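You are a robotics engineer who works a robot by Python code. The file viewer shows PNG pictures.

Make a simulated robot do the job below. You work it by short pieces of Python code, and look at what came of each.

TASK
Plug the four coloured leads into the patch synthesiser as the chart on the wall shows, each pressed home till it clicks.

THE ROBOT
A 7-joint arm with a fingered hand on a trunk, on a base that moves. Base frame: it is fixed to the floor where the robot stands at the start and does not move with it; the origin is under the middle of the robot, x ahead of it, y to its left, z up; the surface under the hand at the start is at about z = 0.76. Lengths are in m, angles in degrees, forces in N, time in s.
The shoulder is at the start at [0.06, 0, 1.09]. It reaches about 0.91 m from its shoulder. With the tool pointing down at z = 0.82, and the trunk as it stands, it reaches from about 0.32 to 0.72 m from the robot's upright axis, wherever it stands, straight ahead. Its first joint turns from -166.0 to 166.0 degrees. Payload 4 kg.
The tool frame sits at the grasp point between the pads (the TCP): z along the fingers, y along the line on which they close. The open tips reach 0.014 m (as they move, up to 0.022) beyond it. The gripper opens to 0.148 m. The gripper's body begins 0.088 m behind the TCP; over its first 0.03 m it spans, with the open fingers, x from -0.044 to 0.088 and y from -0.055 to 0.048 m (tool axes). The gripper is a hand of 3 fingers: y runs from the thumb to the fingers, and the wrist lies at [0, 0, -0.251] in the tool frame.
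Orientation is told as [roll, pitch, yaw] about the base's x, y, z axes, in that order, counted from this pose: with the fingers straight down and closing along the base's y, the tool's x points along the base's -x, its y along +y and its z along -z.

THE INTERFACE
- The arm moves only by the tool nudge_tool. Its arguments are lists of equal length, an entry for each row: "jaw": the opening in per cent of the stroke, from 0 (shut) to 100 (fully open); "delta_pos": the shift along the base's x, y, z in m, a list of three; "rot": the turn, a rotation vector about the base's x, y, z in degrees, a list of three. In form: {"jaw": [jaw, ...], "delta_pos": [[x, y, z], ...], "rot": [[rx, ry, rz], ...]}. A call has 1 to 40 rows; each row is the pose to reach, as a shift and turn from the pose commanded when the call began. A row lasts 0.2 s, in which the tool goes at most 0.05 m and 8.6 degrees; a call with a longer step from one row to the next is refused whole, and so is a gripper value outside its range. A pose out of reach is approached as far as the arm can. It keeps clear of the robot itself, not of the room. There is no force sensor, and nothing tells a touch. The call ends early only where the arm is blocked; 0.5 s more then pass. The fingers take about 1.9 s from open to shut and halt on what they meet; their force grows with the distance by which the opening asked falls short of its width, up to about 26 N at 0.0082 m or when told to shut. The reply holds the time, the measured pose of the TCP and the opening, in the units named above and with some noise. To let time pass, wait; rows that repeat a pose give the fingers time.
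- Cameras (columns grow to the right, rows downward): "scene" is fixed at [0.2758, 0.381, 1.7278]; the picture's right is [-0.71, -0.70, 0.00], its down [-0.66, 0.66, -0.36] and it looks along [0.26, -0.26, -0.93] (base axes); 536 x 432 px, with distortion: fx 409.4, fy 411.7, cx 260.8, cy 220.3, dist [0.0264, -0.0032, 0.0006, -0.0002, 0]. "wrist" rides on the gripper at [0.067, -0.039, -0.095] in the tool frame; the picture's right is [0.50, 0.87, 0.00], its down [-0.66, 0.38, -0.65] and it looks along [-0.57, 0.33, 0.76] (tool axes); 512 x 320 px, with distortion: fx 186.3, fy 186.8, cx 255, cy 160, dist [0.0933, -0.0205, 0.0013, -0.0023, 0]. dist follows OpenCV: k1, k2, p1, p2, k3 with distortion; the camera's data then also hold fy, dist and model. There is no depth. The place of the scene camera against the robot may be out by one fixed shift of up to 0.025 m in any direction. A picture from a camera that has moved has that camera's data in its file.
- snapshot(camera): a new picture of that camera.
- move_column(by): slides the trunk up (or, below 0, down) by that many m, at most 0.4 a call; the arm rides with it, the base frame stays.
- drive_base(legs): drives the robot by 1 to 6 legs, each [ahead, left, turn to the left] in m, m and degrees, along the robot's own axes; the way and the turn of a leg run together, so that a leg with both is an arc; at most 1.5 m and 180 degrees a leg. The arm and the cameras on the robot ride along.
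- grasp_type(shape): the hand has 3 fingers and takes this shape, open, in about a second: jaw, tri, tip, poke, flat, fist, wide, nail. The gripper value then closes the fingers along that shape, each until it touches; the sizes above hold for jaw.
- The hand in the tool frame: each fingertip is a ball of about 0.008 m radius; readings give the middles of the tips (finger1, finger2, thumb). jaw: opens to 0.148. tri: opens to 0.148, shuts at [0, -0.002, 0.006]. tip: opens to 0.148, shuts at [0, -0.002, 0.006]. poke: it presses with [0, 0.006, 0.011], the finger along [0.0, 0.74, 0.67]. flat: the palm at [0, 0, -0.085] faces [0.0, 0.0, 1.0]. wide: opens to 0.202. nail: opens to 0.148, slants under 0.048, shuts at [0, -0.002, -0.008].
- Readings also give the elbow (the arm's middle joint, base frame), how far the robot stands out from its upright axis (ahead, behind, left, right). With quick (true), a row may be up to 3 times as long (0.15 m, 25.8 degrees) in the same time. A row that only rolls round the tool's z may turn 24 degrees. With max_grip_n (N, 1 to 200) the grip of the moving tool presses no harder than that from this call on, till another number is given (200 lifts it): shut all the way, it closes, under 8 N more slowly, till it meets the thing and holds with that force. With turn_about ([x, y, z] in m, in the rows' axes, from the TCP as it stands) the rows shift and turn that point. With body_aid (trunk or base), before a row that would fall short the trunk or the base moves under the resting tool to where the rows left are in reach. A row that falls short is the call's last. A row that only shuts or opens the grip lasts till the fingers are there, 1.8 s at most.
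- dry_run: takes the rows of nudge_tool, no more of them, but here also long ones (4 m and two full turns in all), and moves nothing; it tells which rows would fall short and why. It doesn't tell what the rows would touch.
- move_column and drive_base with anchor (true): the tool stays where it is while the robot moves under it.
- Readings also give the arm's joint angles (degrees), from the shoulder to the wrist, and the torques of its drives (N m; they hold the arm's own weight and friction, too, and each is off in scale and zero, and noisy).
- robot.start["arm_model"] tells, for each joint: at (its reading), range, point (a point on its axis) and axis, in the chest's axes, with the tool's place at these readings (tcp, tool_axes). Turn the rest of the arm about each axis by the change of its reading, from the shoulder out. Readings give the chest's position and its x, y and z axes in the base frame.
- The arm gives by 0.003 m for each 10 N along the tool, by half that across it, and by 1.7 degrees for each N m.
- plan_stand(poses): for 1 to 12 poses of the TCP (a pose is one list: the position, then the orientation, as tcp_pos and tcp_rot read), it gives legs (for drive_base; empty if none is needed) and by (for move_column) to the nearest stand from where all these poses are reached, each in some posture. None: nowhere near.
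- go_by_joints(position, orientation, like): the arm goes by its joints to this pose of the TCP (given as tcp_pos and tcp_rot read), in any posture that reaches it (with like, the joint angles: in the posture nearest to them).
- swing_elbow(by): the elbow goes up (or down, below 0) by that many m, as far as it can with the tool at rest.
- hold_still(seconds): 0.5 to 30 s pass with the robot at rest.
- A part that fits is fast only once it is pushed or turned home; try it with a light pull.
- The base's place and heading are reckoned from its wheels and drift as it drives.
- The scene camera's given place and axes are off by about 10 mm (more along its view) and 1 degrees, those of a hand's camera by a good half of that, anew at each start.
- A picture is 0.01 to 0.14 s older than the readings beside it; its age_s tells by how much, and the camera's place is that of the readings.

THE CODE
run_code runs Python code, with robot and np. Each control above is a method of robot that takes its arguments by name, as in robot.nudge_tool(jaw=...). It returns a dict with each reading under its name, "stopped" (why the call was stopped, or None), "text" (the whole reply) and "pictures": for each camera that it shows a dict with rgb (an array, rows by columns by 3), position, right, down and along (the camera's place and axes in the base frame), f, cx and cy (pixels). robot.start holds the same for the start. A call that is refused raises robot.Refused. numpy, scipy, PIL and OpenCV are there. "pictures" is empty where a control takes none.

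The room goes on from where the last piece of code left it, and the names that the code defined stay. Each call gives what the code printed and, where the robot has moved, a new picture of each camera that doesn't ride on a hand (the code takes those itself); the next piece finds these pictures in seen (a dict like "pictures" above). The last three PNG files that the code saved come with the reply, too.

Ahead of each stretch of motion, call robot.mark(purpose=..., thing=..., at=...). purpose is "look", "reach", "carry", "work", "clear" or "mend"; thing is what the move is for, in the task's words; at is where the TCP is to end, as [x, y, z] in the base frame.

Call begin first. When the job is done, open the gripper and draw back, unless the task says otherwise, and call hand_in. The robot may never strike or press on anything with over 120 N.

Request:
begin()

```text
The code runs in /workdir/runs/start0.
time_s: 0.0
tcp_pos: [0.3964, 0.0156, 1.028]
tcp_rot: [0.1, 0.0, 0.1]
width: 0.1481
shape: jaw
fingertips: [[0.0709, 0.0413, 0.0055], [-0.0706, 0.0409, 0.0058], [0.0003, -0.0819, 0.0059]]
joint angles: [-7.0, 1.6, -4.3, 121.8, 0.1, 56.7, -87.4]
joint torques: [0.13, -7.87, -0.35, -5.74, -0.04, 0.0, -0.07]
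elbow: [0.1063, 0.0006, 1.4262]
trunk travel left (down, up): [-0.525, 0.065]
robot x, y, heading: [-0.0035, 0.0006, 0.0]
stands out: [0.478, 0.285, 0.335, 0.261]
chest position: [0.0007, -0.0004, 1.0896]
chest axes: [[1.0, 0.0, 0.0], [0.0, 1.0, -0.0001], [0.0, 0.0001, 1.0]]
at 0 s; pictures: scene
```

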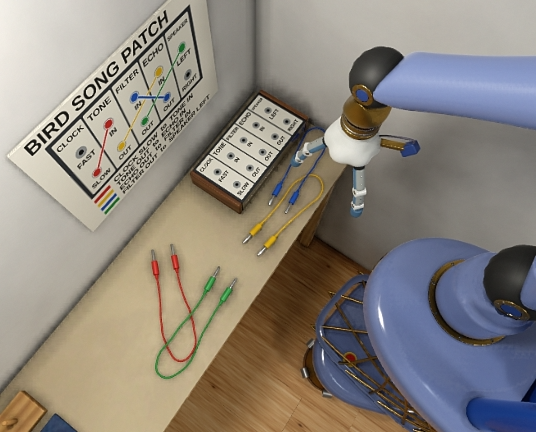

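```python
import cv2, json
from PIL import Image
print(robot.start.keys())
print(robot.start['arm_model'])
s=robot.snapshot(camera='scene'); w=robot.snapshot(camera='wrist')
print(s.keys())
for k,v in s['pictures']['scene'].items():
    if k!='rgb': print(k,v)
for k,v in w['pictures']['wrist'].items():
    if k!='rgb': print(k,v)
def up(im,box,k):
    x0,y0,x1,y1=box
    return cv2.resize(im[y0:y1,x0:x1],None,fx=k,fy=k,interpolation=cv2.INTER_CUBIC)
S0=s['pictures']['scene']; W0=w['pictures']['wrist']
Image.fromarray(up(S0['rgb'],(0,0,230,240),5)).save('a.png')
Image.fromarray(up(S0['rgb'],(180,80,350,270),6)).save('b.png')
Image.fromarray(up(W0['rgb'],(0,0,512,320),2)).save('c.png')
```

```text
dict_keys(['stopped', 'text', 'time_s', 'tcp_pos', 'tcp_rot', 'width', 'shape', 'fingertips', 'joint angles', 'joint torques', 'elbow', 'trunk travel left (down, up)', 'robot x, y, heading', 'stands out', 'chest position', 'chest axes', 'pictures', 'arm_model'])
{'at': [-6.99, 1.58, -4.32, 121.77, 0.14, 56.66, -87.4], 'range': [[-164.0, 164.0], [-84.0, 118.0], [-147.0, 147.0], [2.0, 147.0], [-164.0, 164.0], [-115.0, 115.0], [-172.0, 172.0]], 'point': [[0.06, -0.0001, -0.1617], [0.06, -0.0001, 0.0002], [0.0627, 0.0003, 0.1011], [0.1056, 0.0027, 0.3357], [0.2121, 0.0076, 0.3093], [0.3956, 0.0159, 0.1884], [0.3956, 0.0159, 0.1184]], 'axis': [[0.0, 0.0001, -1.0], [-0.1217, 0.9926, 0.0001], [0.0274, 0.0033, 0.9996], [-0.0466, 0.9989, -0.002], [0.8346, 0.0378, -0.5496], [-0.0453, 0.999, 0.0], [-0.0001, 0.0, -1.0]], 'slides': [False, False, False, False, False, False, False], 'tcp': [0.3956, 0.0159, -0.0623], 'tool_axes': [[-1.0, 0.0001, 0.0001], [0.0001, 1.0, 0.0], [-0.0001, 0.0, -1.0]]}
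dict_keys(['stopped', 'text', 'taken', 'pictures'])
position [0.2758 0.381  1.7278]
right [-0.7106 -0.7036  0.    ]
down [-0.6554  0.6618 -0.3639]
along [ 0.2561 -0.2586 -0.9314]
f 409.4
cx 260.8
cy 220.3
fy 411.7
dist [ 0.0264 -0.0032  0.0006 -0.0002  0.    ]
model radial
age_s 0.068
position [ 0.3287 -0.0236  1.1224]
right [-5.001e-01  8.660e-01 -1.000e-04]
down [0.654  0.3778 0.6555]
along [ 0.5677  0.3278 -0.7553]
f 186.3
cx 255.0
cy 160.0
fy 186.8
dist [ 0.0933 -0.0205  0.0013 -0.0023  0.    ]
model radial
age_s 0.045
at 0 s; pictures: a.png, b.png, c.png
```

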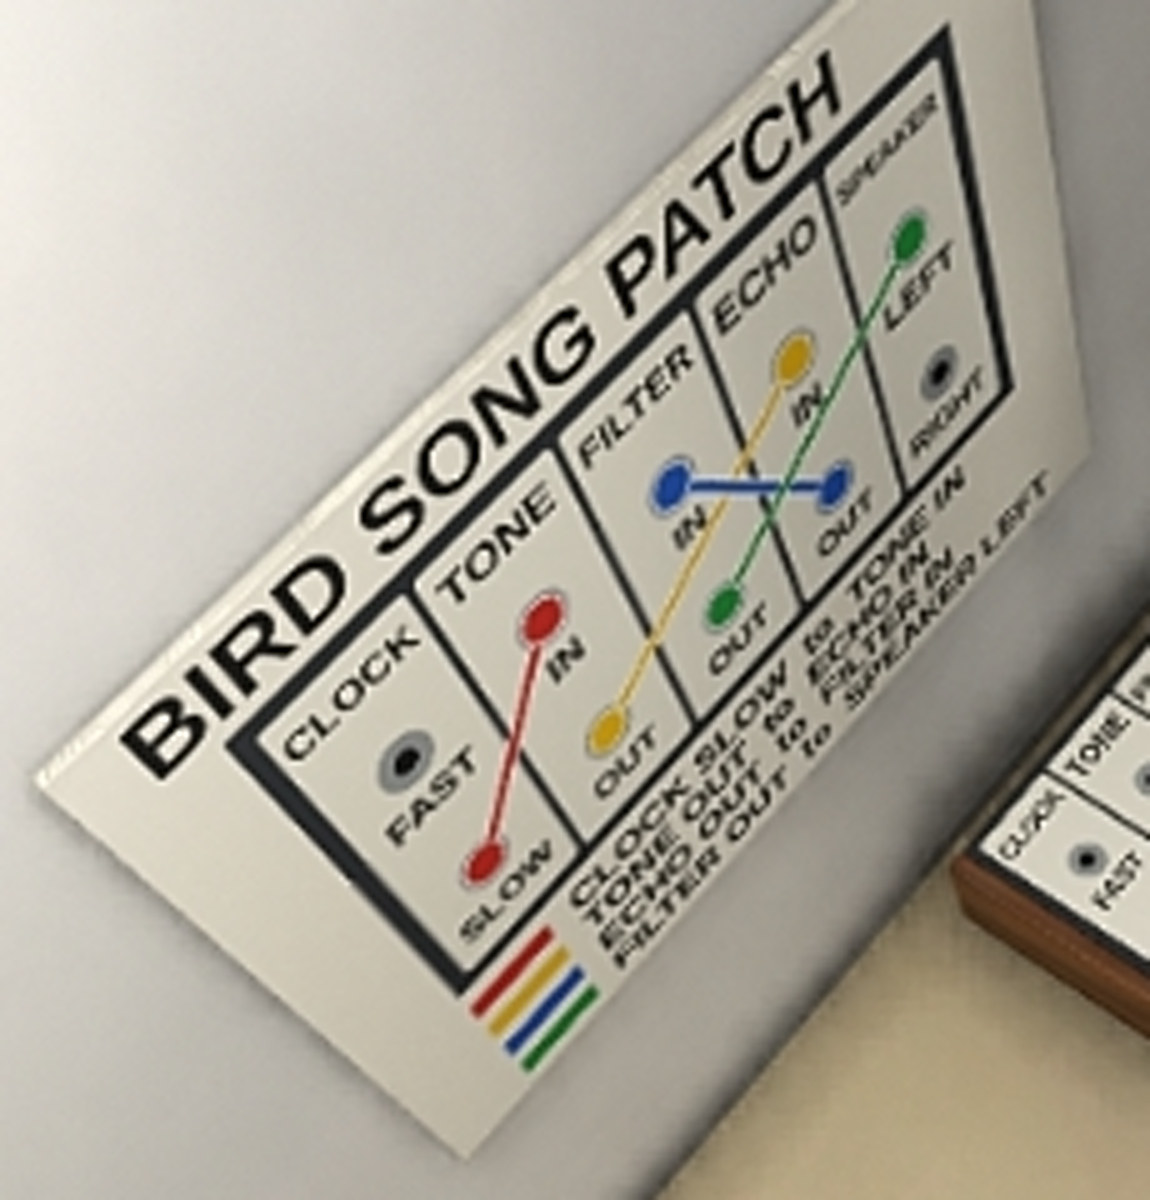

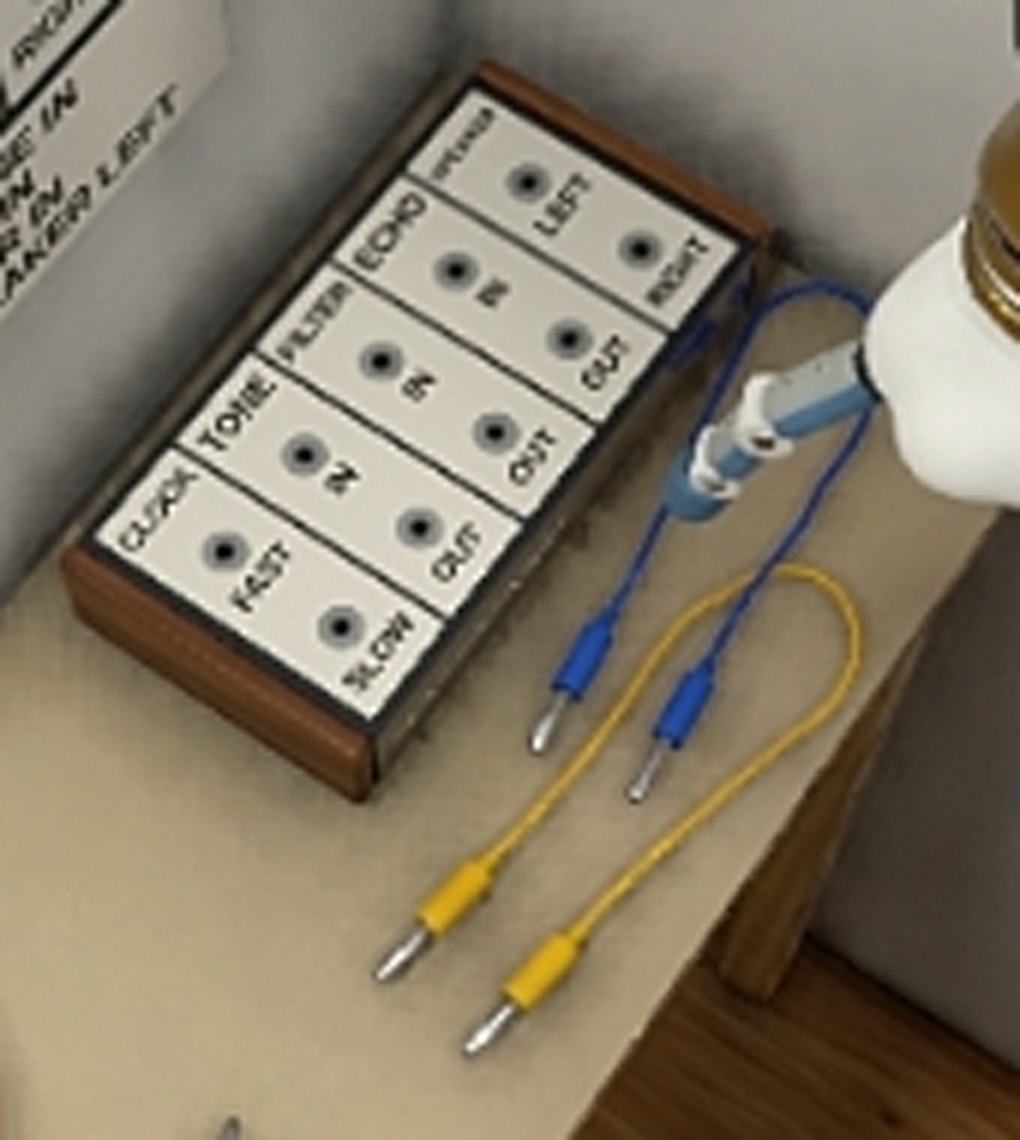

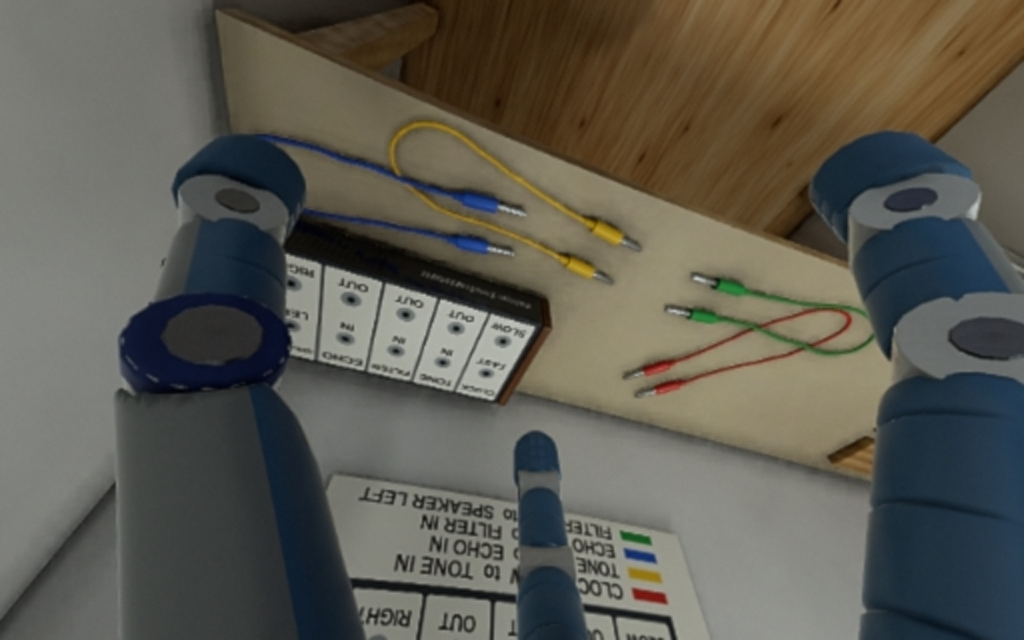

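```python
def snap(cam,n=6):
    ps=[robot.snapshot(camera=cam)['pictures'][cam] for _ in range(n)]
    P=dict(ps[-1]); P['rgb']=np.clip(np.mean([p['rgb'].astype(float) for p in ps],0)+.5,0,255).astype(np.uint8)
    for k in ['position','right','down','along']:
        P[k]=np.mean([p[k] for p in ps],0)
    return P
S0=snap('scene',10); W0=snap('wrist',10)
def grid(im,box,k,step=10,gain=1.0):
    x0,y0,x1,y1=box
    o=np.clip(up(im,box,k).astype(float)*gain,0,255).astype(np.uint8).copy()
    for x in range((x0//step+1)*step,x1,step):
        X=int((x-x0+.5)*k); cv2.line(o,(X,0),(X,8),(255,0,255),1); cv2.putText(o,str(x),(X-12,20),0,0.38,(255,0,255),1)
    for y in range((y0//step+1)*step,y1,step):
        Y=int((y-y0+.5)*k); cv2.line(o,(0,Y),(8,Y),(255,0,255),1); cv2.putText(o,str(y),(10,Y+4),0,0.38,(255,0,255),1)
    return o
def save(n,im): Image.fromarray(im).save(n)
save('a.png',grid(S0['rgb'],(130,230,260,390),7))
save('b.png',grid(W0['rgb'],(130,50,340,215),6,gain=1.3))
save('c.png',grid(W0['rgb'],(290,110,460,240),7,gain=1.3))
print(W0['position'])
```

```text
[ 0.3287 -0.0236  1.1224]
at 0 s; pictures: a.png, b.png, c.png
```

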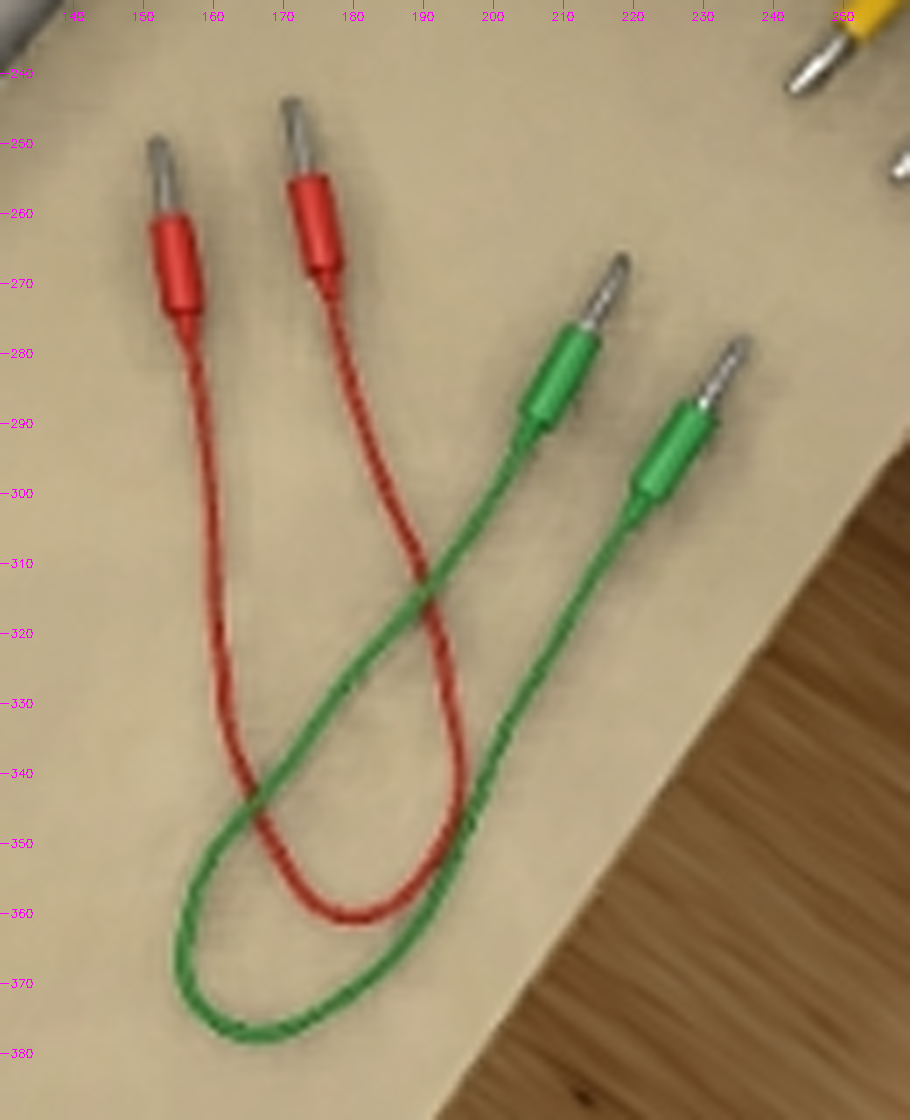

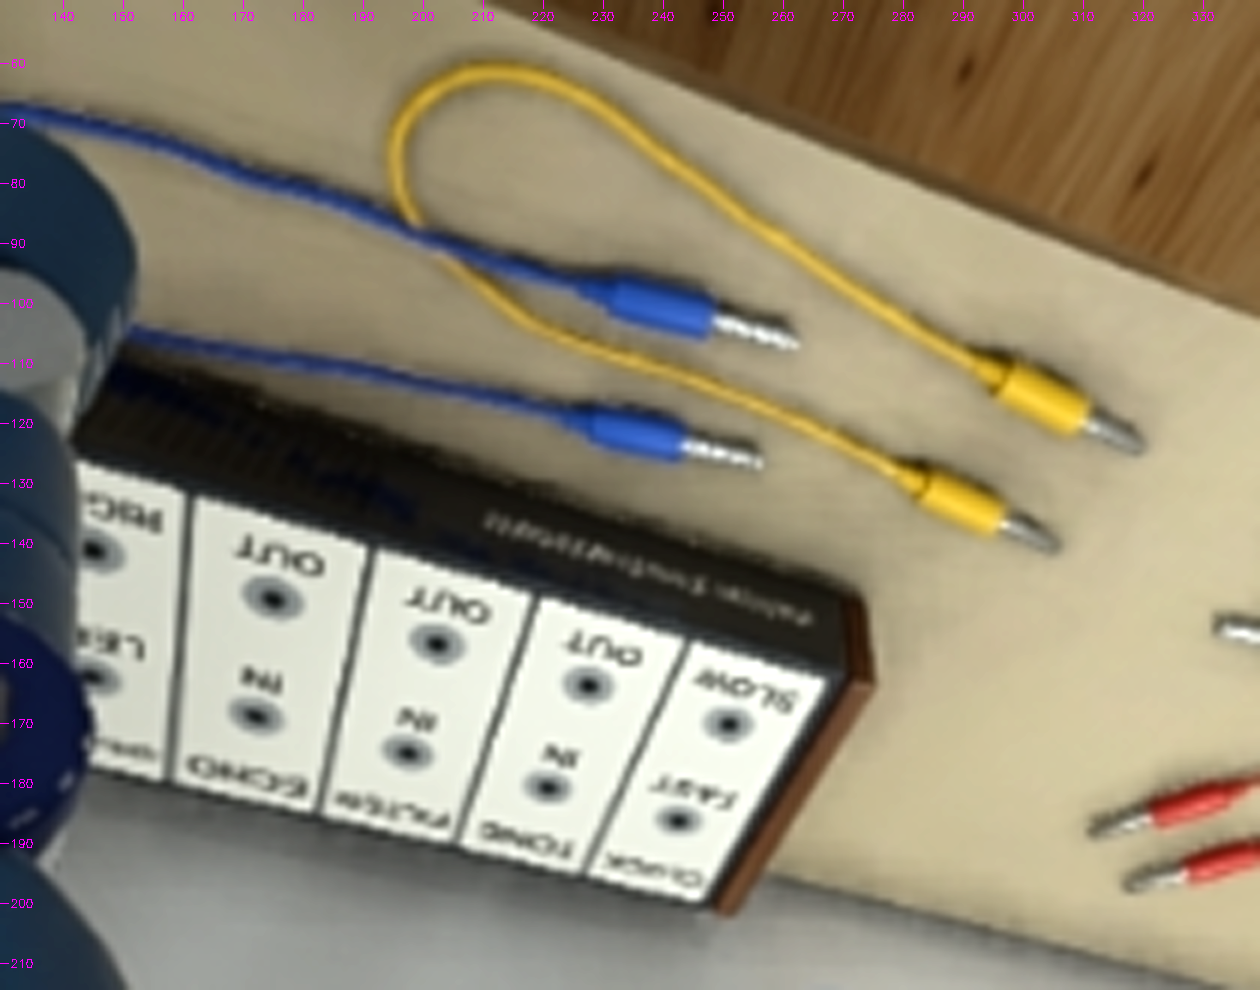

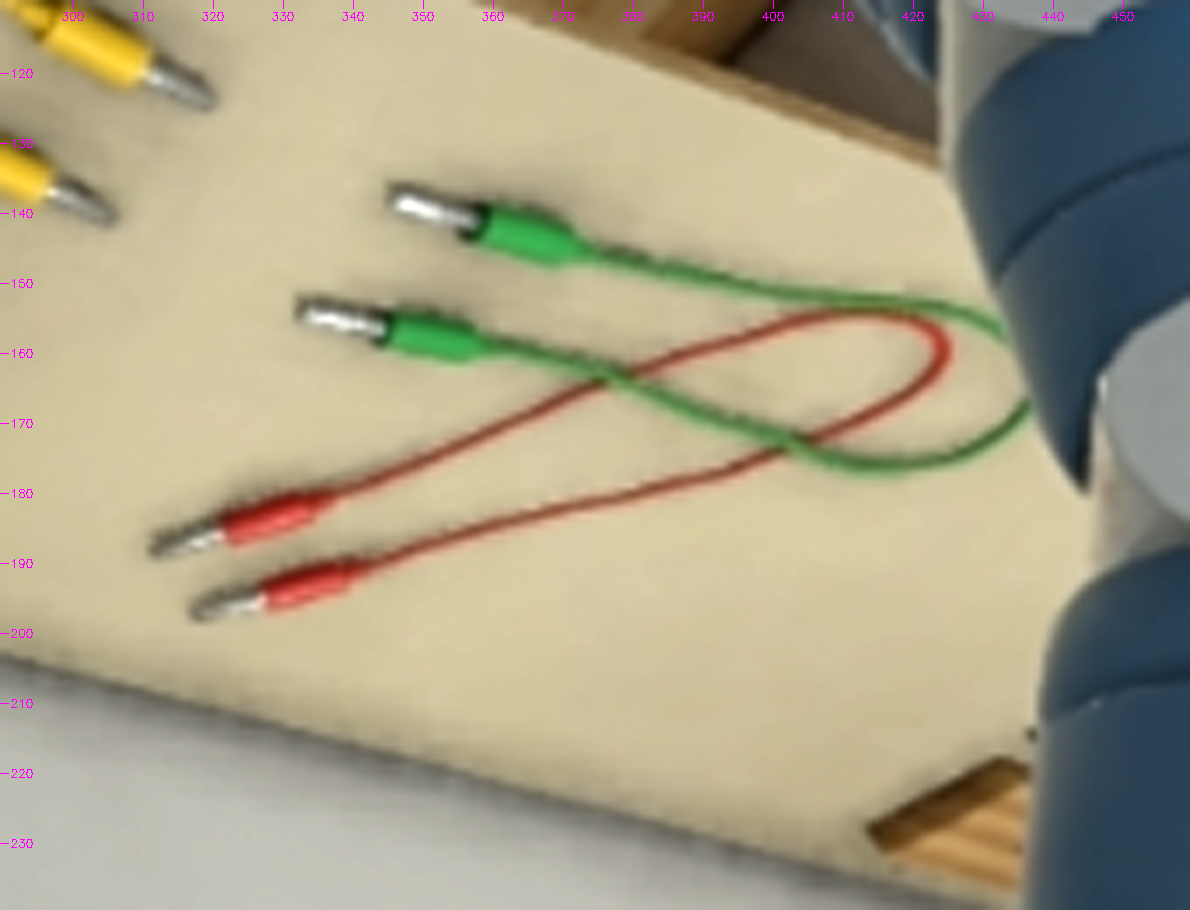

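```python
from scipy.spatial.transform import Rotation as Rot
from scipy.optimize import least_squares
def KD(P): return np.array([[P['f'],0,P['cx']],[0,P['fy'],P['cy']],[0,0,1.]]),np.array(P['dist'],float)
def camR(P):
    R=np.array([P['right'],P['down'],P['along']],float).T
    u,_,v=np.linalg.svd(R); return u@v
def ray(P,uv):
    K,D=KD(P)
    n=cv2.undistortPointsIter(np.array(uv,float).reshape(-1,1,2),K,D,None,None,(3,50,1e-10)).reshape(-1,2)
    d=np.c_[n,np.ones(len(n))]@camR(P).T
    return d/np.linalg.norm(d,axis=1)[:,None]
def proj(P,X):
    K,D=KD(P); X=np.array(X,float).reshape(-1,3)
    c=(X-P['position'])@camR(P)
    return cv2.projectPoints(c,np.zeros(3),np.zeros(3),K,D)[0].reshape(-1,2)
def onz(P,uv,z):
    d=ray(P,uv); return P['position']+d*((z-P['position'][2])/d[:,2])[:,None]
def tri(obs):
    A=np.zeros((3,3));b=np.zeros(3)
    for P,uv in obs:
        d=ray(P,uv)[0];M=np.eye(3)-np.outer(d,d);A+=M;b+=M@P['position']
    X=np.linalg.solve(A,b)
    return X,[np.round(proj(P,X)[0]-uv,1) for P,uv in obs]
def px(box,k,X,Y): return np.array([box[0]+X/k-.5,box[1]+Y/k-.5])
def dark(P,uv,r=2):
    g=cv2.cvtColor(P['rgb'],cv2.COLOR_RGB2GRAY).astype(float)
    k=8; u,v=int(round(uv[0])),int(round(uv[1])); R=r+4
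    p=cv2.resize(g[v-R:v+R+1,u-R:u+R+1],None,fx=k,fy=k,interpolation=cv2.INTER_CUBIC)
    p=cv2.GaussianBlur(p,(0,0),k*.5)
    m=4*k; q=p[m:-m,m:-m]; i,j=np.unravel_index(q.argmin(),q.shape)
    return np.array([u-R+(j+m+.5)/k-.5,v-R+(i+m+.5)/k-.5])
sb=(180,80);wb=(130,50)
socS={'FAST':(225,551),'SLOW':(341,627),'TIN':(304,454),'TOUT':(420,527),'FIN':(380,361),'FOUT':(495,432),'EIN':(455,271),'EOUT':(568,340),'LEFT':(528,182),'RIGHT':(640,249)}
socW={'FAST':(678,820),'SLOW':(729,724),'TIN':(548,788),'TOUT':(590,685),'FIN':(408,752),'FOUT':(437,644),'EIN':(256,716),'EOUT':(273,599),'RIGHT':(94,551)}
oS={k:dark(S0,px(sb,6,*v)) for k,v in socS.items()}
oW={k:dark(W0,px(wb,6,*v),1) for k,v in socW.items()}
sa=(130,230);wc=(290,110)
oS.update({'b1tip':px(sb,6,535,752),'b1f':px(sb,6,566,690),'b1r':px(sb,6,603,625),'b2tip':px(sb,6,632,800),'b2f':px(sb,6,666,740),'b2r':px(sb,6,702,675),
 'y1tip':px(sb,6,377,980),'y1f':px(sb,6,428,925),'y1r':px(sb,6,482,872),'y2tip':px(sb,6,466,1052),'y2f':px(sb,6,516,998),'y2r':px(sb,6,570,945),
 'r1tip':px(sa,7,157,137),'r1f':px(sa,7,170,217),'r1r':px(sa,7,184,314),'r2tip':px(sa,7,290,98),'r2f':px(sa,7,307,177),'r2r':px(sa,7,324,272),
 'g1tip':px(sa,7,626,254),'g1f':px(sa,7,584,331),'g1r':px(sa,7,535,423),'g2tip':px(sa,7,745,337),'g2f':px(sa,7,700,408),'g2r':px(sa,7,647,498),
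 'cFL':px(sb,6,372,720),'cBL':px(sb,6,94,540)})
oW.update({'b1tip':px(wb,6,764,462),'b1f':px(wb,6,682,446),'b1r':px(wb,6,590,426),'b2tip':px(wb,6,800,344),'b2f':px(wb,6,712,320),'b2r':px(wb,6,612,297),
 'y1tip':px(wb,6,1060,548),'y1f':px(wb,6,1000,520),'y1r':px(wb,6,925,485),'y2tip':px(wb,6,1146,448),'y2f':px(wb,6,1085,418),'y2r':px(wb,6,1005,380),
 'r1tip':px(wc,7,190,614),'r1f':px(wc,7,262,598),'r1r':px(wc,7,345,575),'r2tip':px(wc,7,148,551),'r2f':px(wc,7,222,531),'r2r':px(wc,7,310,505),
 'g1tip':px(wc,7,295,310),'g1f':px(wc,7,385,328),'g1r':px(wc,7,470,345),'g2tip':px(wc,7,387,197),'g2f':px(wc,7,475,222),'g2r':px(wc,7,560,245),
 'cFL':px(wb,6,828,680),'cBL':px(wb,6,703,902)})
np.set_printoptions(precision=4,suppress=True,linewidth=160)
T0={}
for k in oW:
    T0[k],e=tri([(S0,oS[k]),(W0,oW[k])]); print(k,T0[k],e)
```

```text
FAST [0.6817 0.1237 0.808 ] [array([1.2, 8.2]), array([-6.4,  4.7])]
SLOW [0.6183 0.1136 0.8119] [array([2. , 8.5]), array([-7. ,  5.6])]
TIN [0.6948 0.0673 0.8025] [array([0.5, 7.8]), array([-6.7,  4.3])]
TOUT [0.6321 0.0577 0.8049] [array([1.2, 8.3]), array([-7.4,  5.2])]
FIN [0.7107 0.0095 0.7946] [array([-0.3,  7.4]), array([-7.1,  3.9])]
FOUT [ 0.6478 -0.0003  0.7957] [array([0.3, 7.9]), array([-7.8,  4.5])]
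EIN [ 0.7269 -0.0508  0.7858] [array([-1. ,  6.6]), array([-7.3,  3.1])]
EOUT [ 0.6649 -0.0613  0.7843] [array([-0.6,  7.2]), array([-8.2,  3.6])]
RIGHT [ 0.684  -0.1255  0.7704] [array([-1.4,  6.1]), array([-8.4,  2.4])]
b1tip [0.5325 0.0805 0.77  ] [array([3.6, 8.1]), array([-7.1,  7.2])]
b1f [0.5437 0.0511 0.7671] [array([3.3, 8.4]), array([-7.5,  7.2])]
b1r [0.555  0.018  0.7638] [array([2.8, 8.6]), array([-7.9,  7. ])]
b2tip [0.4853 0.0677 0.7775] [array([4.7, 8. ]), array([-7.5,  9.1])]
b2f [0.4942 0.0382 0.7747] [array([4.4, 8.2]), array([-7.7,  9.1])]
b2r [0.5051 0.0057 0.7714] [array([3.9, 8.4]), array([-8. ,  8.9])]
y1tip [0.5051 0.1964 0.7779] [array([4.8, 7.9]), array([-6.9,  7.3])]
y1f [0.5055 0.1667 0.7813] [array([4.9, 8.2]), array([-7.2,  7.8])]
y1r [0.5074 0.1348 0.7789] [array([4.5, 8. ]), array([-7.1,  7.7])]
y2tip [0.456  0.1914 0.7844] [array([5.9, 7.7]), array([-7.7,  8.8])]
y2f [0.4563 0.1629 0.7891] [array([5.9, 7.8]), array([-7.8,  9.3])]
y2r [0.4579 0.1316 0.7873] [array([5.4, 7.4]), array([-7.4,  9.1])]
r1tip [0.6529 0.3626 0.7708] [array([3.5, 8.2]), array([-5.3,  4.6])]
r1f [0.6262 0.377  0.7746] [array([3.8, 8.2]), array([-5.5,  4.8])]
r1r [0.5969 0.3943 0.7753] [array([4.1, 7.9]), array([-5.6,  4.8])]
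r2tip [0.6314 0.321  0.7696] [array([3.5, 8.2]), array([-5.5,  4.9])]
r2f [0.604  0.3349 0.7733] [array([3.9, 8.1]), array([-5.7,  5.1])]
r2r [0.5738 0.3517 0.7752] [array([4.3, 8. ]), array([-5.9,  5.3])]
g1tip [0.5044 0.2743 0.7771] [array([5.1, 7.8]), array([-6.8,  6.7])]
g1f [0.4935 0.3021 0.7817] [array([5.4, 7.9]), array([-7.1,  6.8])]
g1r [0.4841 0.3337 0.7803] [array([5.3, 7.4]), array([-6.8,  6.3])]
g2tip [0.4552 0.264  0.7793] [array([5.6, 7.2]), array([-7.2,  7.5])]
g2f [0.4475 0.2911 0.7837] [array([5.8, 7.2]), array([-7.5,  7.5])]
g2r [0.4402 0.3231 0.7813] [array([5.6, 6.8]), array([-7.2,  6.9])]
cFL [0.5767 0.1335 0.8162] [array([2.9, 8.6]), array([-7.2,  6.4])]
cBL [0.7237 0.1588 0.8098] [array([1. , 8.1]), array([-6. ,  4.4])]
at 0 s; pictures: none, as the robot has not moved
```

```python
def adj(P,dp,dr,local=False):
    Q=dict(P);R=camR(P)
    if local:
        Q['position']=P['position']+R@dp; R=R@Rot.from_rotvec(dr).as_matrix()
    else:
        Q['position']=P['position']+dp; R=Rot.from_rotvec(dr).as_matrix()@R
    Q['right'],Q['down'],Q['along']=R.T
    return Q
keys=list(oW)
def res(x):
    S=adj(S0,x[0:3],x[3:6]);W=adj(W0,x[6:9],x[9:12],True);zt=x[12]
    X=x[13:].reshape(-1,3)
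    sg=np.array([.15 if k in socS else .5 for k in keys])[:,None]
    r=[((proj(S,X)-np.array([oS[k] for k in keys]))/sg).ravel(),((proj(W,X)-np.array([oW[k] for k in keys]))/sg).ravel(),
       x[0:3]/.016,x[3:6]/.012,x[6:9]/.004,x[9:12]/.007,[(zt-.766)/.004]]
    r.append([(X[i,2]-zt)/.001 for i,k in enumerate(keys) if k[1] in '12'])
    return np.concatenate(r)
x0=np.r_[np.zeros(12),.766,np.array([T0[k] for k in keys]).ravel()]
o=least_squares(res,x0);x=o.x;print(o.cost,x[:13],np.degrees(x[3:6]),np.degrees(x[9:12]))
T1=dict(zip(keys,x[13:].reshape(-1,3)))
for k in keys: print(k,T1[k])
Sc=adj(S0,x[0:3],x[3:6]);Wc=adj(W0,x[6:9],x[9:12],True)
for c in ['b1','b2','y1','y2','r1','r2','g1','g2']:
    print(c,np.linalg.norm(T1[c+'tip']-T1[c+'f']),np.linalg.norm(T1[c+'r']-T1[c+'f']))
save('a.png',grid(S0['rgb'],(280,40,440,230),6))
save('b.png',grid(W0['rgb'],(0,0,512,320),2,step=20,gain=1.5))
save('c.png',grid(S0['rgb'],(0,0,536,432),2,step=20))
```

```text
15.84059254684318 [-0.0273  0.0105 -0.001   0.0092  0.0107 -0.0113 -0.0014  0.0001  0.0016 -0.0058  0.0028 -0.      0.7672] [ 0.5293  0.6135 -0.6488] [-0.3319  0.1607 -0.0003]
FAST [0.654  0.1284 0.8142]
SLOW [0.5941 0.119  0.8153]
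TIN [0.662  0.0736 0.8144]
TOUT [0.6031 0.0644 0.8147]
FIN [0.6713 0.019  0.8136]
FOUT [0.6121 0.0097 0.8142]
EIN [ 0.6795 -0.0357  0.8137]
EOUT [ 0.6205 -0.0449  0.8141]
RIGHT [ 0.629  -0.099   0.8139]
b1tip [0.5129 0.0877 0.767 ]
b1f [0.5224 0.0585 0.7671]
b1r [0.5317 0.0263 0.7673]
b2tip [0.4682 0.0752 0.767 ]
b2f [0.476  0.0455 0.767 ]
b2r [0.4854 0.0134 0.7673]
y1tip [0.4893 0.2057 0.767 ]
y1f [0.4903 0.176  0.7676]
y1r [0.4913 0.1431 0.7674]
y2tip [0.4411 0.2028 0.7673]
y2f [0.4421 0.1741 0.768 ]
y2r [0.4436 0.1415 0.7677]
r1tip [0.636 0.37  0.767]
r1f [0.6109 0.386  0.7674]
r1r [0.5821 0.4045 0.7673]
r2tip [0.6136 0.3281 0.7667]
r2f [0.588  0.3435 0.7671]
r2r [0.5587 0.3618 0.7671]
g1tip [0.4891 0.2851 0.7668]
g1f [0.4793 0.3148 0.7676]
g1r [0.4697 0.347  0.7672]
g2tip [0.44   0.2763 0.7664]
g2f [0.4329 0.3053 0.7674]
g2r [0.4255 0.3376 0.7668]
cFL [0.5561 0.1394 0.815 ]
cBL [0.6959 0.1627 0.8153]
b1 0.030718452162766363 0.033576914553636705
b2 0.03068696945590141 0.03342513609158233
y1 0.029803805631565154 0.03286219490046877
y2 0.028718038701581426 0.032648323091922
r1 0.029765318520706283 0.03424689616036444
r2 0.02992407335546803 0.034484254825403675
g1 0.03135229154161261 0.03356861540155079
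g2 0.029891463929005036 0.03318928094996111
at 0 s; pictures: a.png, b.png, c.png
```

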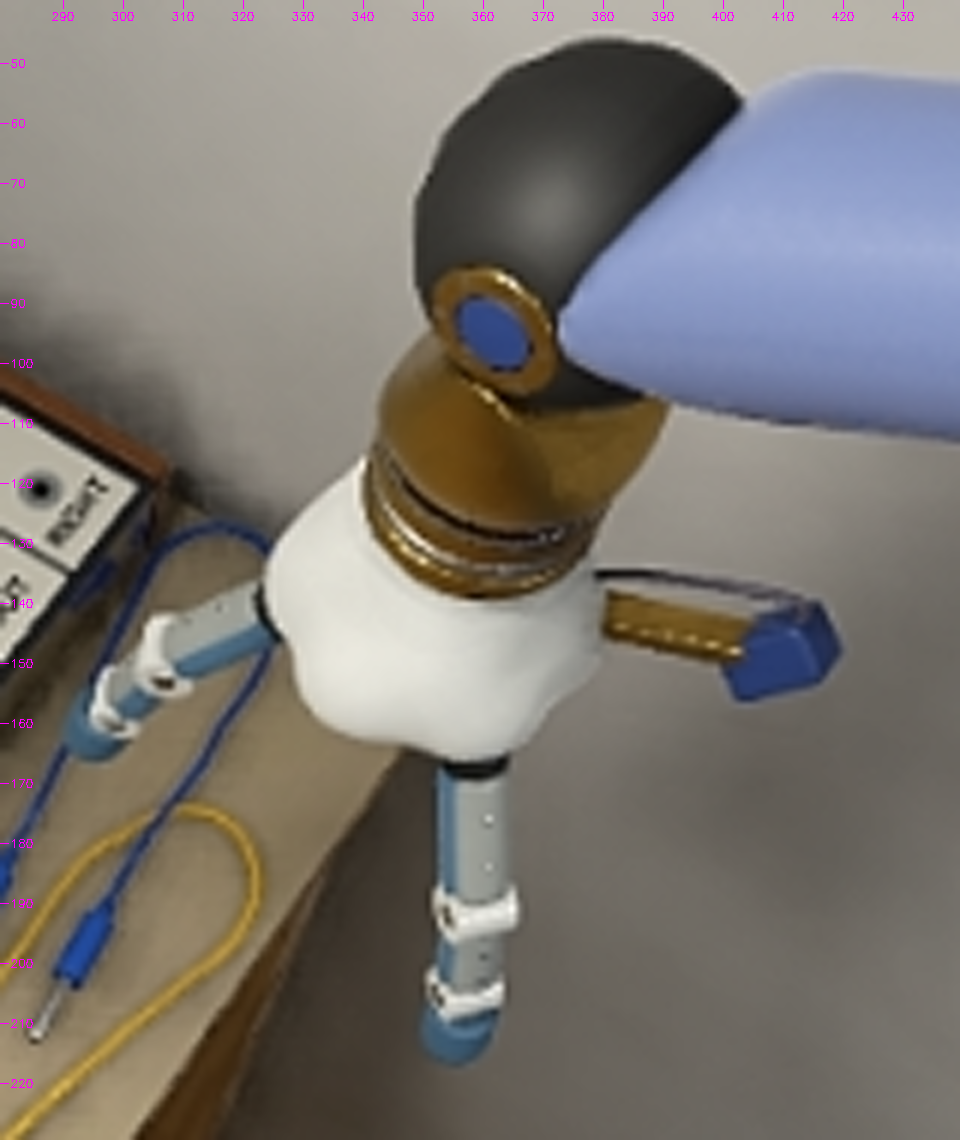

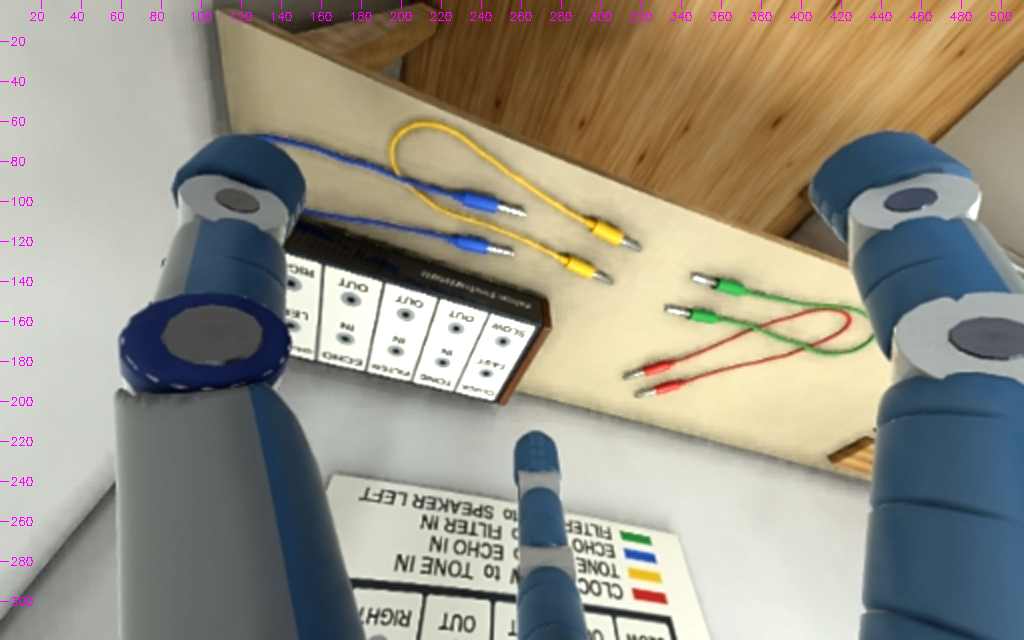

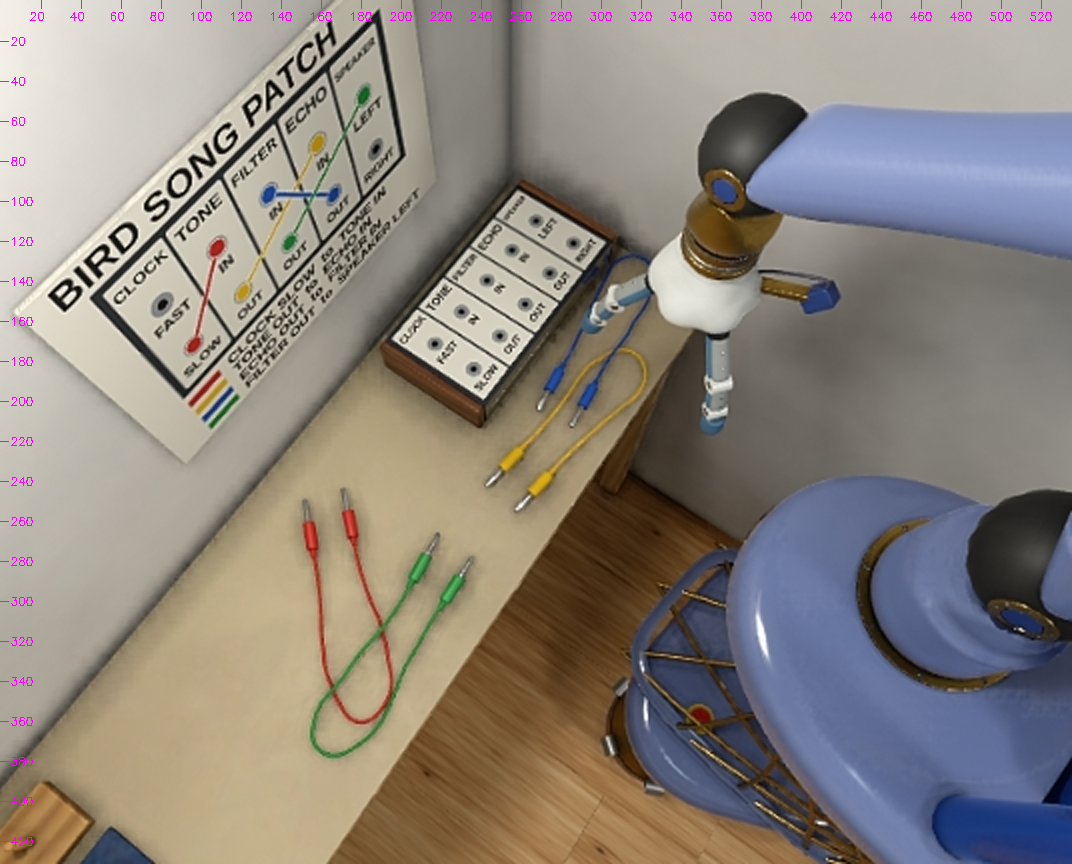

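```python
def topview(P,z,xr=(0.3,0.82),yr=(-0.3,0.62),s=1400):
    xs=np.arange(xr[1],xr[0],-1/s);ys=np.arange(yr[1],yr[0],-1/s)
    X,Y=np.meshgrid(xs,ys,indexing='ij')
    pts=np.c_[X.ravel(),Y.ravel(),np.full(X.size,z)]
    c=(pts-P['position'])@camR(P);n=c[:,:2]/np.maximum(c[:,2:],1e-3)
    K,D=KD(P);r2=(n**2).sum(1);f=1+D[0]*r2+D[1]*r2**2
    u=n[:,0]*f+2*D[2]*n[:,0]*n[:,1]+D[3]*(r2+2*n[:,0]**2);v=n[:,1]*f+D[2]*(r2+2*n[:,1]**2)+2*D[3]*n[:,0]*n[:,1]
    u=np.where(r2<4,u*K[0,0]+K[0,2],-9);v=v*K[1,1]+K[1,2]
    o=cv2.remap(P['rgb'],u.reshape(X.shape).astype(np.float32),v.reshape(X.shape).astype(np.float32),cv2.INTER_CUBIC).copy()
    st=0.05 if s<3000 else 0.01
    for xx in np.arange(np.ceil(xr[0]/st)*st,xr[1],st):
        r=int((xr[1]-xx)*s);cv2.line(o,(0,r),(10,r),(255,0,255));cv2.putText(o,'%.2f'%xx,(12,r+4),0,.4,(255,0,255))
    for yy in np.arange(np.ceil(yr[0]/st)*st,yr[1],st):
        r=int((yr[1]-yy)*s);cv2.line(o,(r,0),(r,10),(255,0,255));cv2.putText(o,'%.2f'%yy,(r-14,22),0,.4,(255,0,255))
    return o
save('a.png',topview(Sc,.762));save('b.png',topview(Wc,.762))
red=[px(sa,7,*p) for p in [(184,314),(200,400),(215,560),(225,710),(255,800),(305,895),(355,920),(410,895),(455,830),(460,750),(428,595),(370,450),(324,272)]]
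X=onz(Sc,red,.763);print('cord',np.linalg.norm(np.diff(X,axis=0),axis=1).sum())
print(onz(Wc,[(108,5),(115,62),(260,196),(430,238),(240,60),(400,120)],.76))
print(onz(Sc,[oS['LEFT']],.814))
print(robot.start['text'])
```

```text
cord 0.4489161050104637
[[ 0.455  -0.1924  0.76  ]
 [ 0.5319 -0.1801  0.76  ]
 [ 0.7245  0.2231  0.76  ]
 [ 0.6102  0.8886  0.76  ]
 [ 0.4189 -0.0018  0.76  ]
 [ 0.3556  0.3431  0.76  ]]
[[ 0.6881 -0.0899  0.814 ]]
time_s: 0.0
tcp_pos: [0.3964, 0.0156, 1.028]
tcp_rot: [0.1, 0.0, 0.1]
width: 0.1481
shape: jaw
fingertips: [[0.0709, 0.0413, 0.0055], [-0.0706, 0.0409, 0.0058], [0.0003, -0.0819, 0.0059]]
joint angles: [-7.0, 1.6, -4.3, 121.8, 0.1, 56.7, -87.4]
joint torques: [0.13, -7.87, -0.35, -5.74, -0.04, 0.0, -0.07]
elbow: [0.1063, 0.0006, 1.4262]
trunk travel left (down, up): [-0.525, 0.065]
robot x, y, heading: [-0.0035, 0.0006, 0.0]
stands out: [0.478, 0.285, 0.335, 0.261]
chest position: [0.0007, -0.0004, 1.0896]
chest axes: [[1.0, 0.0, 0.0], [0.0, 1.0, -0.0001], [0.0, 0.0001, 1.0]]
at 0 s; pictures: a.png, b.png
```

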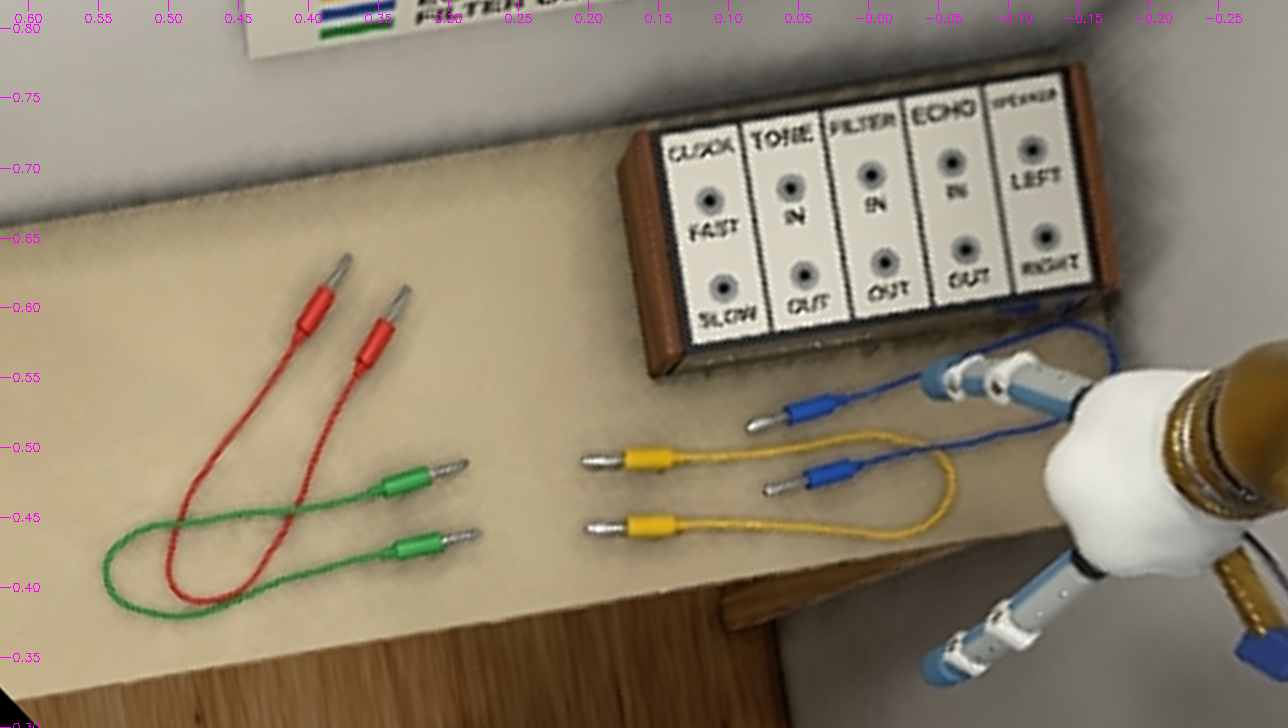

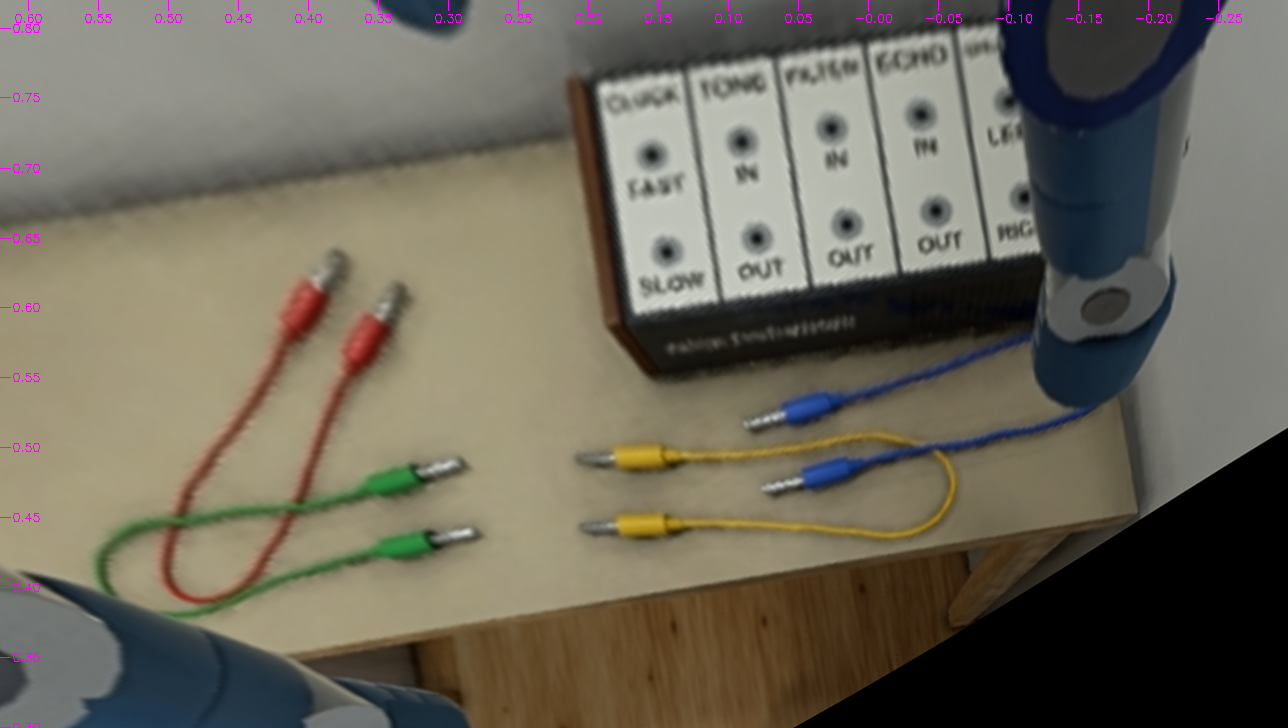

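```python
R0=np.diag([-1.,1,-1])
def R_of(rpy): return Rot.from_euler('xyz',rpy,degrees=True).as_matrix()@R0
def rpy_of(R): return Rot.from_matrix(R@R0.T).as_euler('xyz',degrees=True)
st=robot.start; p0=np.array(st['tcp_pos']);Rt0=R_of(st['tcp_rot'])
U=np.array([np.cos(np.radians(8.9)),np.sin(np.radians(8.9)),0]);V=np.array([-U[1],U[0],0]);Z=np.array([0,0,1.])
def uv(X): X=np.array(X); return np.stack([X@U,X@V,X@Z],-1)
print('sockets');[print(k,uv(T1[k])) for k in socW]
print('tips in scene',proj(Sc,p0+np.array(st['fingertips'])@Rt0.T), px((280,40),6,455,1032),px((280,40),6,95,733))
print('tips in wrist',2*proj(Wc,p0+np.array(st['fingertips'])@Rt0.T))
def onplane(P,uvp,n,X0):
    d=ray(P,uvp);t=((X0-P['position'])@n)/(d@n);return P['position']+d*t[:,None]
for name,ang,pts,side in [('thumb',270,[(232,200),(212,335)],1),('f1',30,[(910,200),(990,338)],-1)]:
    e=Rt0@np.array([np.cos(np.radians(ang)),np.sin(np.radians(ang)),0]);n=np.cross(Rt0[:,2],e)
    X=onplane(Wc,np.array(pts)/2,n,p0+n*side*0.009)-p0
    print(name,X@e,X@Rt0[:,2])
for name,ang,pts in [('f1',30,[(455,1032),(465,997),(478,916),(475,770)]),('f2',150,[(95,733),(108,705),(158,655),(265,610)])]:
    e=Rt0@np.array([np.cos(np.radians(ang)),np.sin(np.radians(ang)),0]);n=np.cross(Rt0[:,2],e)
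    X=onplane(Sc,[px((280,40),6,*q) for q in pts],n,p0)-p0
    print(name,X@e,X@Rt0[:,2])
print('floor line',uv(onz(Sc,[(320,236),(370,268)],0)))
print('corner',uv(onplane(Sc,[(255,10),(254,50),(254,80)],U,U*0.752)))
print('table',uv(onz(Wc,[(108,5),(115,62),(260,196),(430,238),(240,60),(400,120)],.76)))
print('box foot',uv(onz(Sc,[px(sb,6,362,802),px(sb,6,70,610)],.76)),uv(onz(Wc,[px(wb,6,860,595),px(wb,6,500,468),px(wb,6,160,365)],.76)))
save('a.png',grid(S0['rgb'],(230,0,420,300),4,gain=1.4))
save('b.png',grid(W0['rgb'],(0,0,256,320),3,gain=2))
```

```text
sockets
FAST [0.666  0.0257 0.8142]
SLOW [0.6053 0.0257 0.8153]
TIN [ 0.6654 -0.0297  0.8144]
TOUT [ 0.6058 -0.0296  0.8147]
FIN [ 0.6662 -0.085   0.8136]
FOUT [ 0.6062 -0.0851  0.8142]
EIN [ 0.6658 -0.1404  0.8137]
EOUT [ 0.6061 -0.1403  0.8141]
RIGHT [ 0.6061 -0.1951  0.8139]
tips in scene [[355.7345 205.0681]
 [299.3743 158.1095]
 [367.6638 140.5487]] [355.3333 211.5   ] [295.3333 161.6667]
tips in wrist [[797.7817 168.9559]
 [512.6046 433.5176]
 [230.9094 165.8477]]
thumb [0.0709 0.0579] [-0.0183 -0.0508]
f1 [0.0809 0.0709] [-0.0302 -0.058 ]
f1 [0.0889 0.0852 0.0738 0.0457] [ 0.0213  0.0013 -0.0342 -0.0745]
f2 [0.0882 0.0856 0.073  0.0449] [ 0.0231  0.0034 -0.033  -0.0701]
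floor line [[ 0.4196 -0.2726  0.    ]
 [ 0.1667 -0.2745  0.    ]]
corner [[ 0.752  -0.2637  1.0321]
 [ 0.752  -0.257   0.9188]
 [ 0.752  -0.2543  0.8115]]
table [[ 0.4197 -0.2605  0.76  ]
 [ 0.4976 -0.2602  0.76  ]
 [ 0.7503  0.1083  0.76  ]
 [ 0.7404  0.7835  0.76  ]
 [ 0.4136 -0.0666  0.76  ]
 [ 0.4044  0.284   0.76  ]]
box foot [[0.5683 0.0666 0.76  ]
 [0.7248 0.0677 0.76  ]] [[ 0.5681  0.0678  0.76  ]
 [ 0.5625 -0.0817  0.76  ]
 [ 0.5651 -0.1961  0.76  ]]
at 0 s; pictures: a.png, b.png
```

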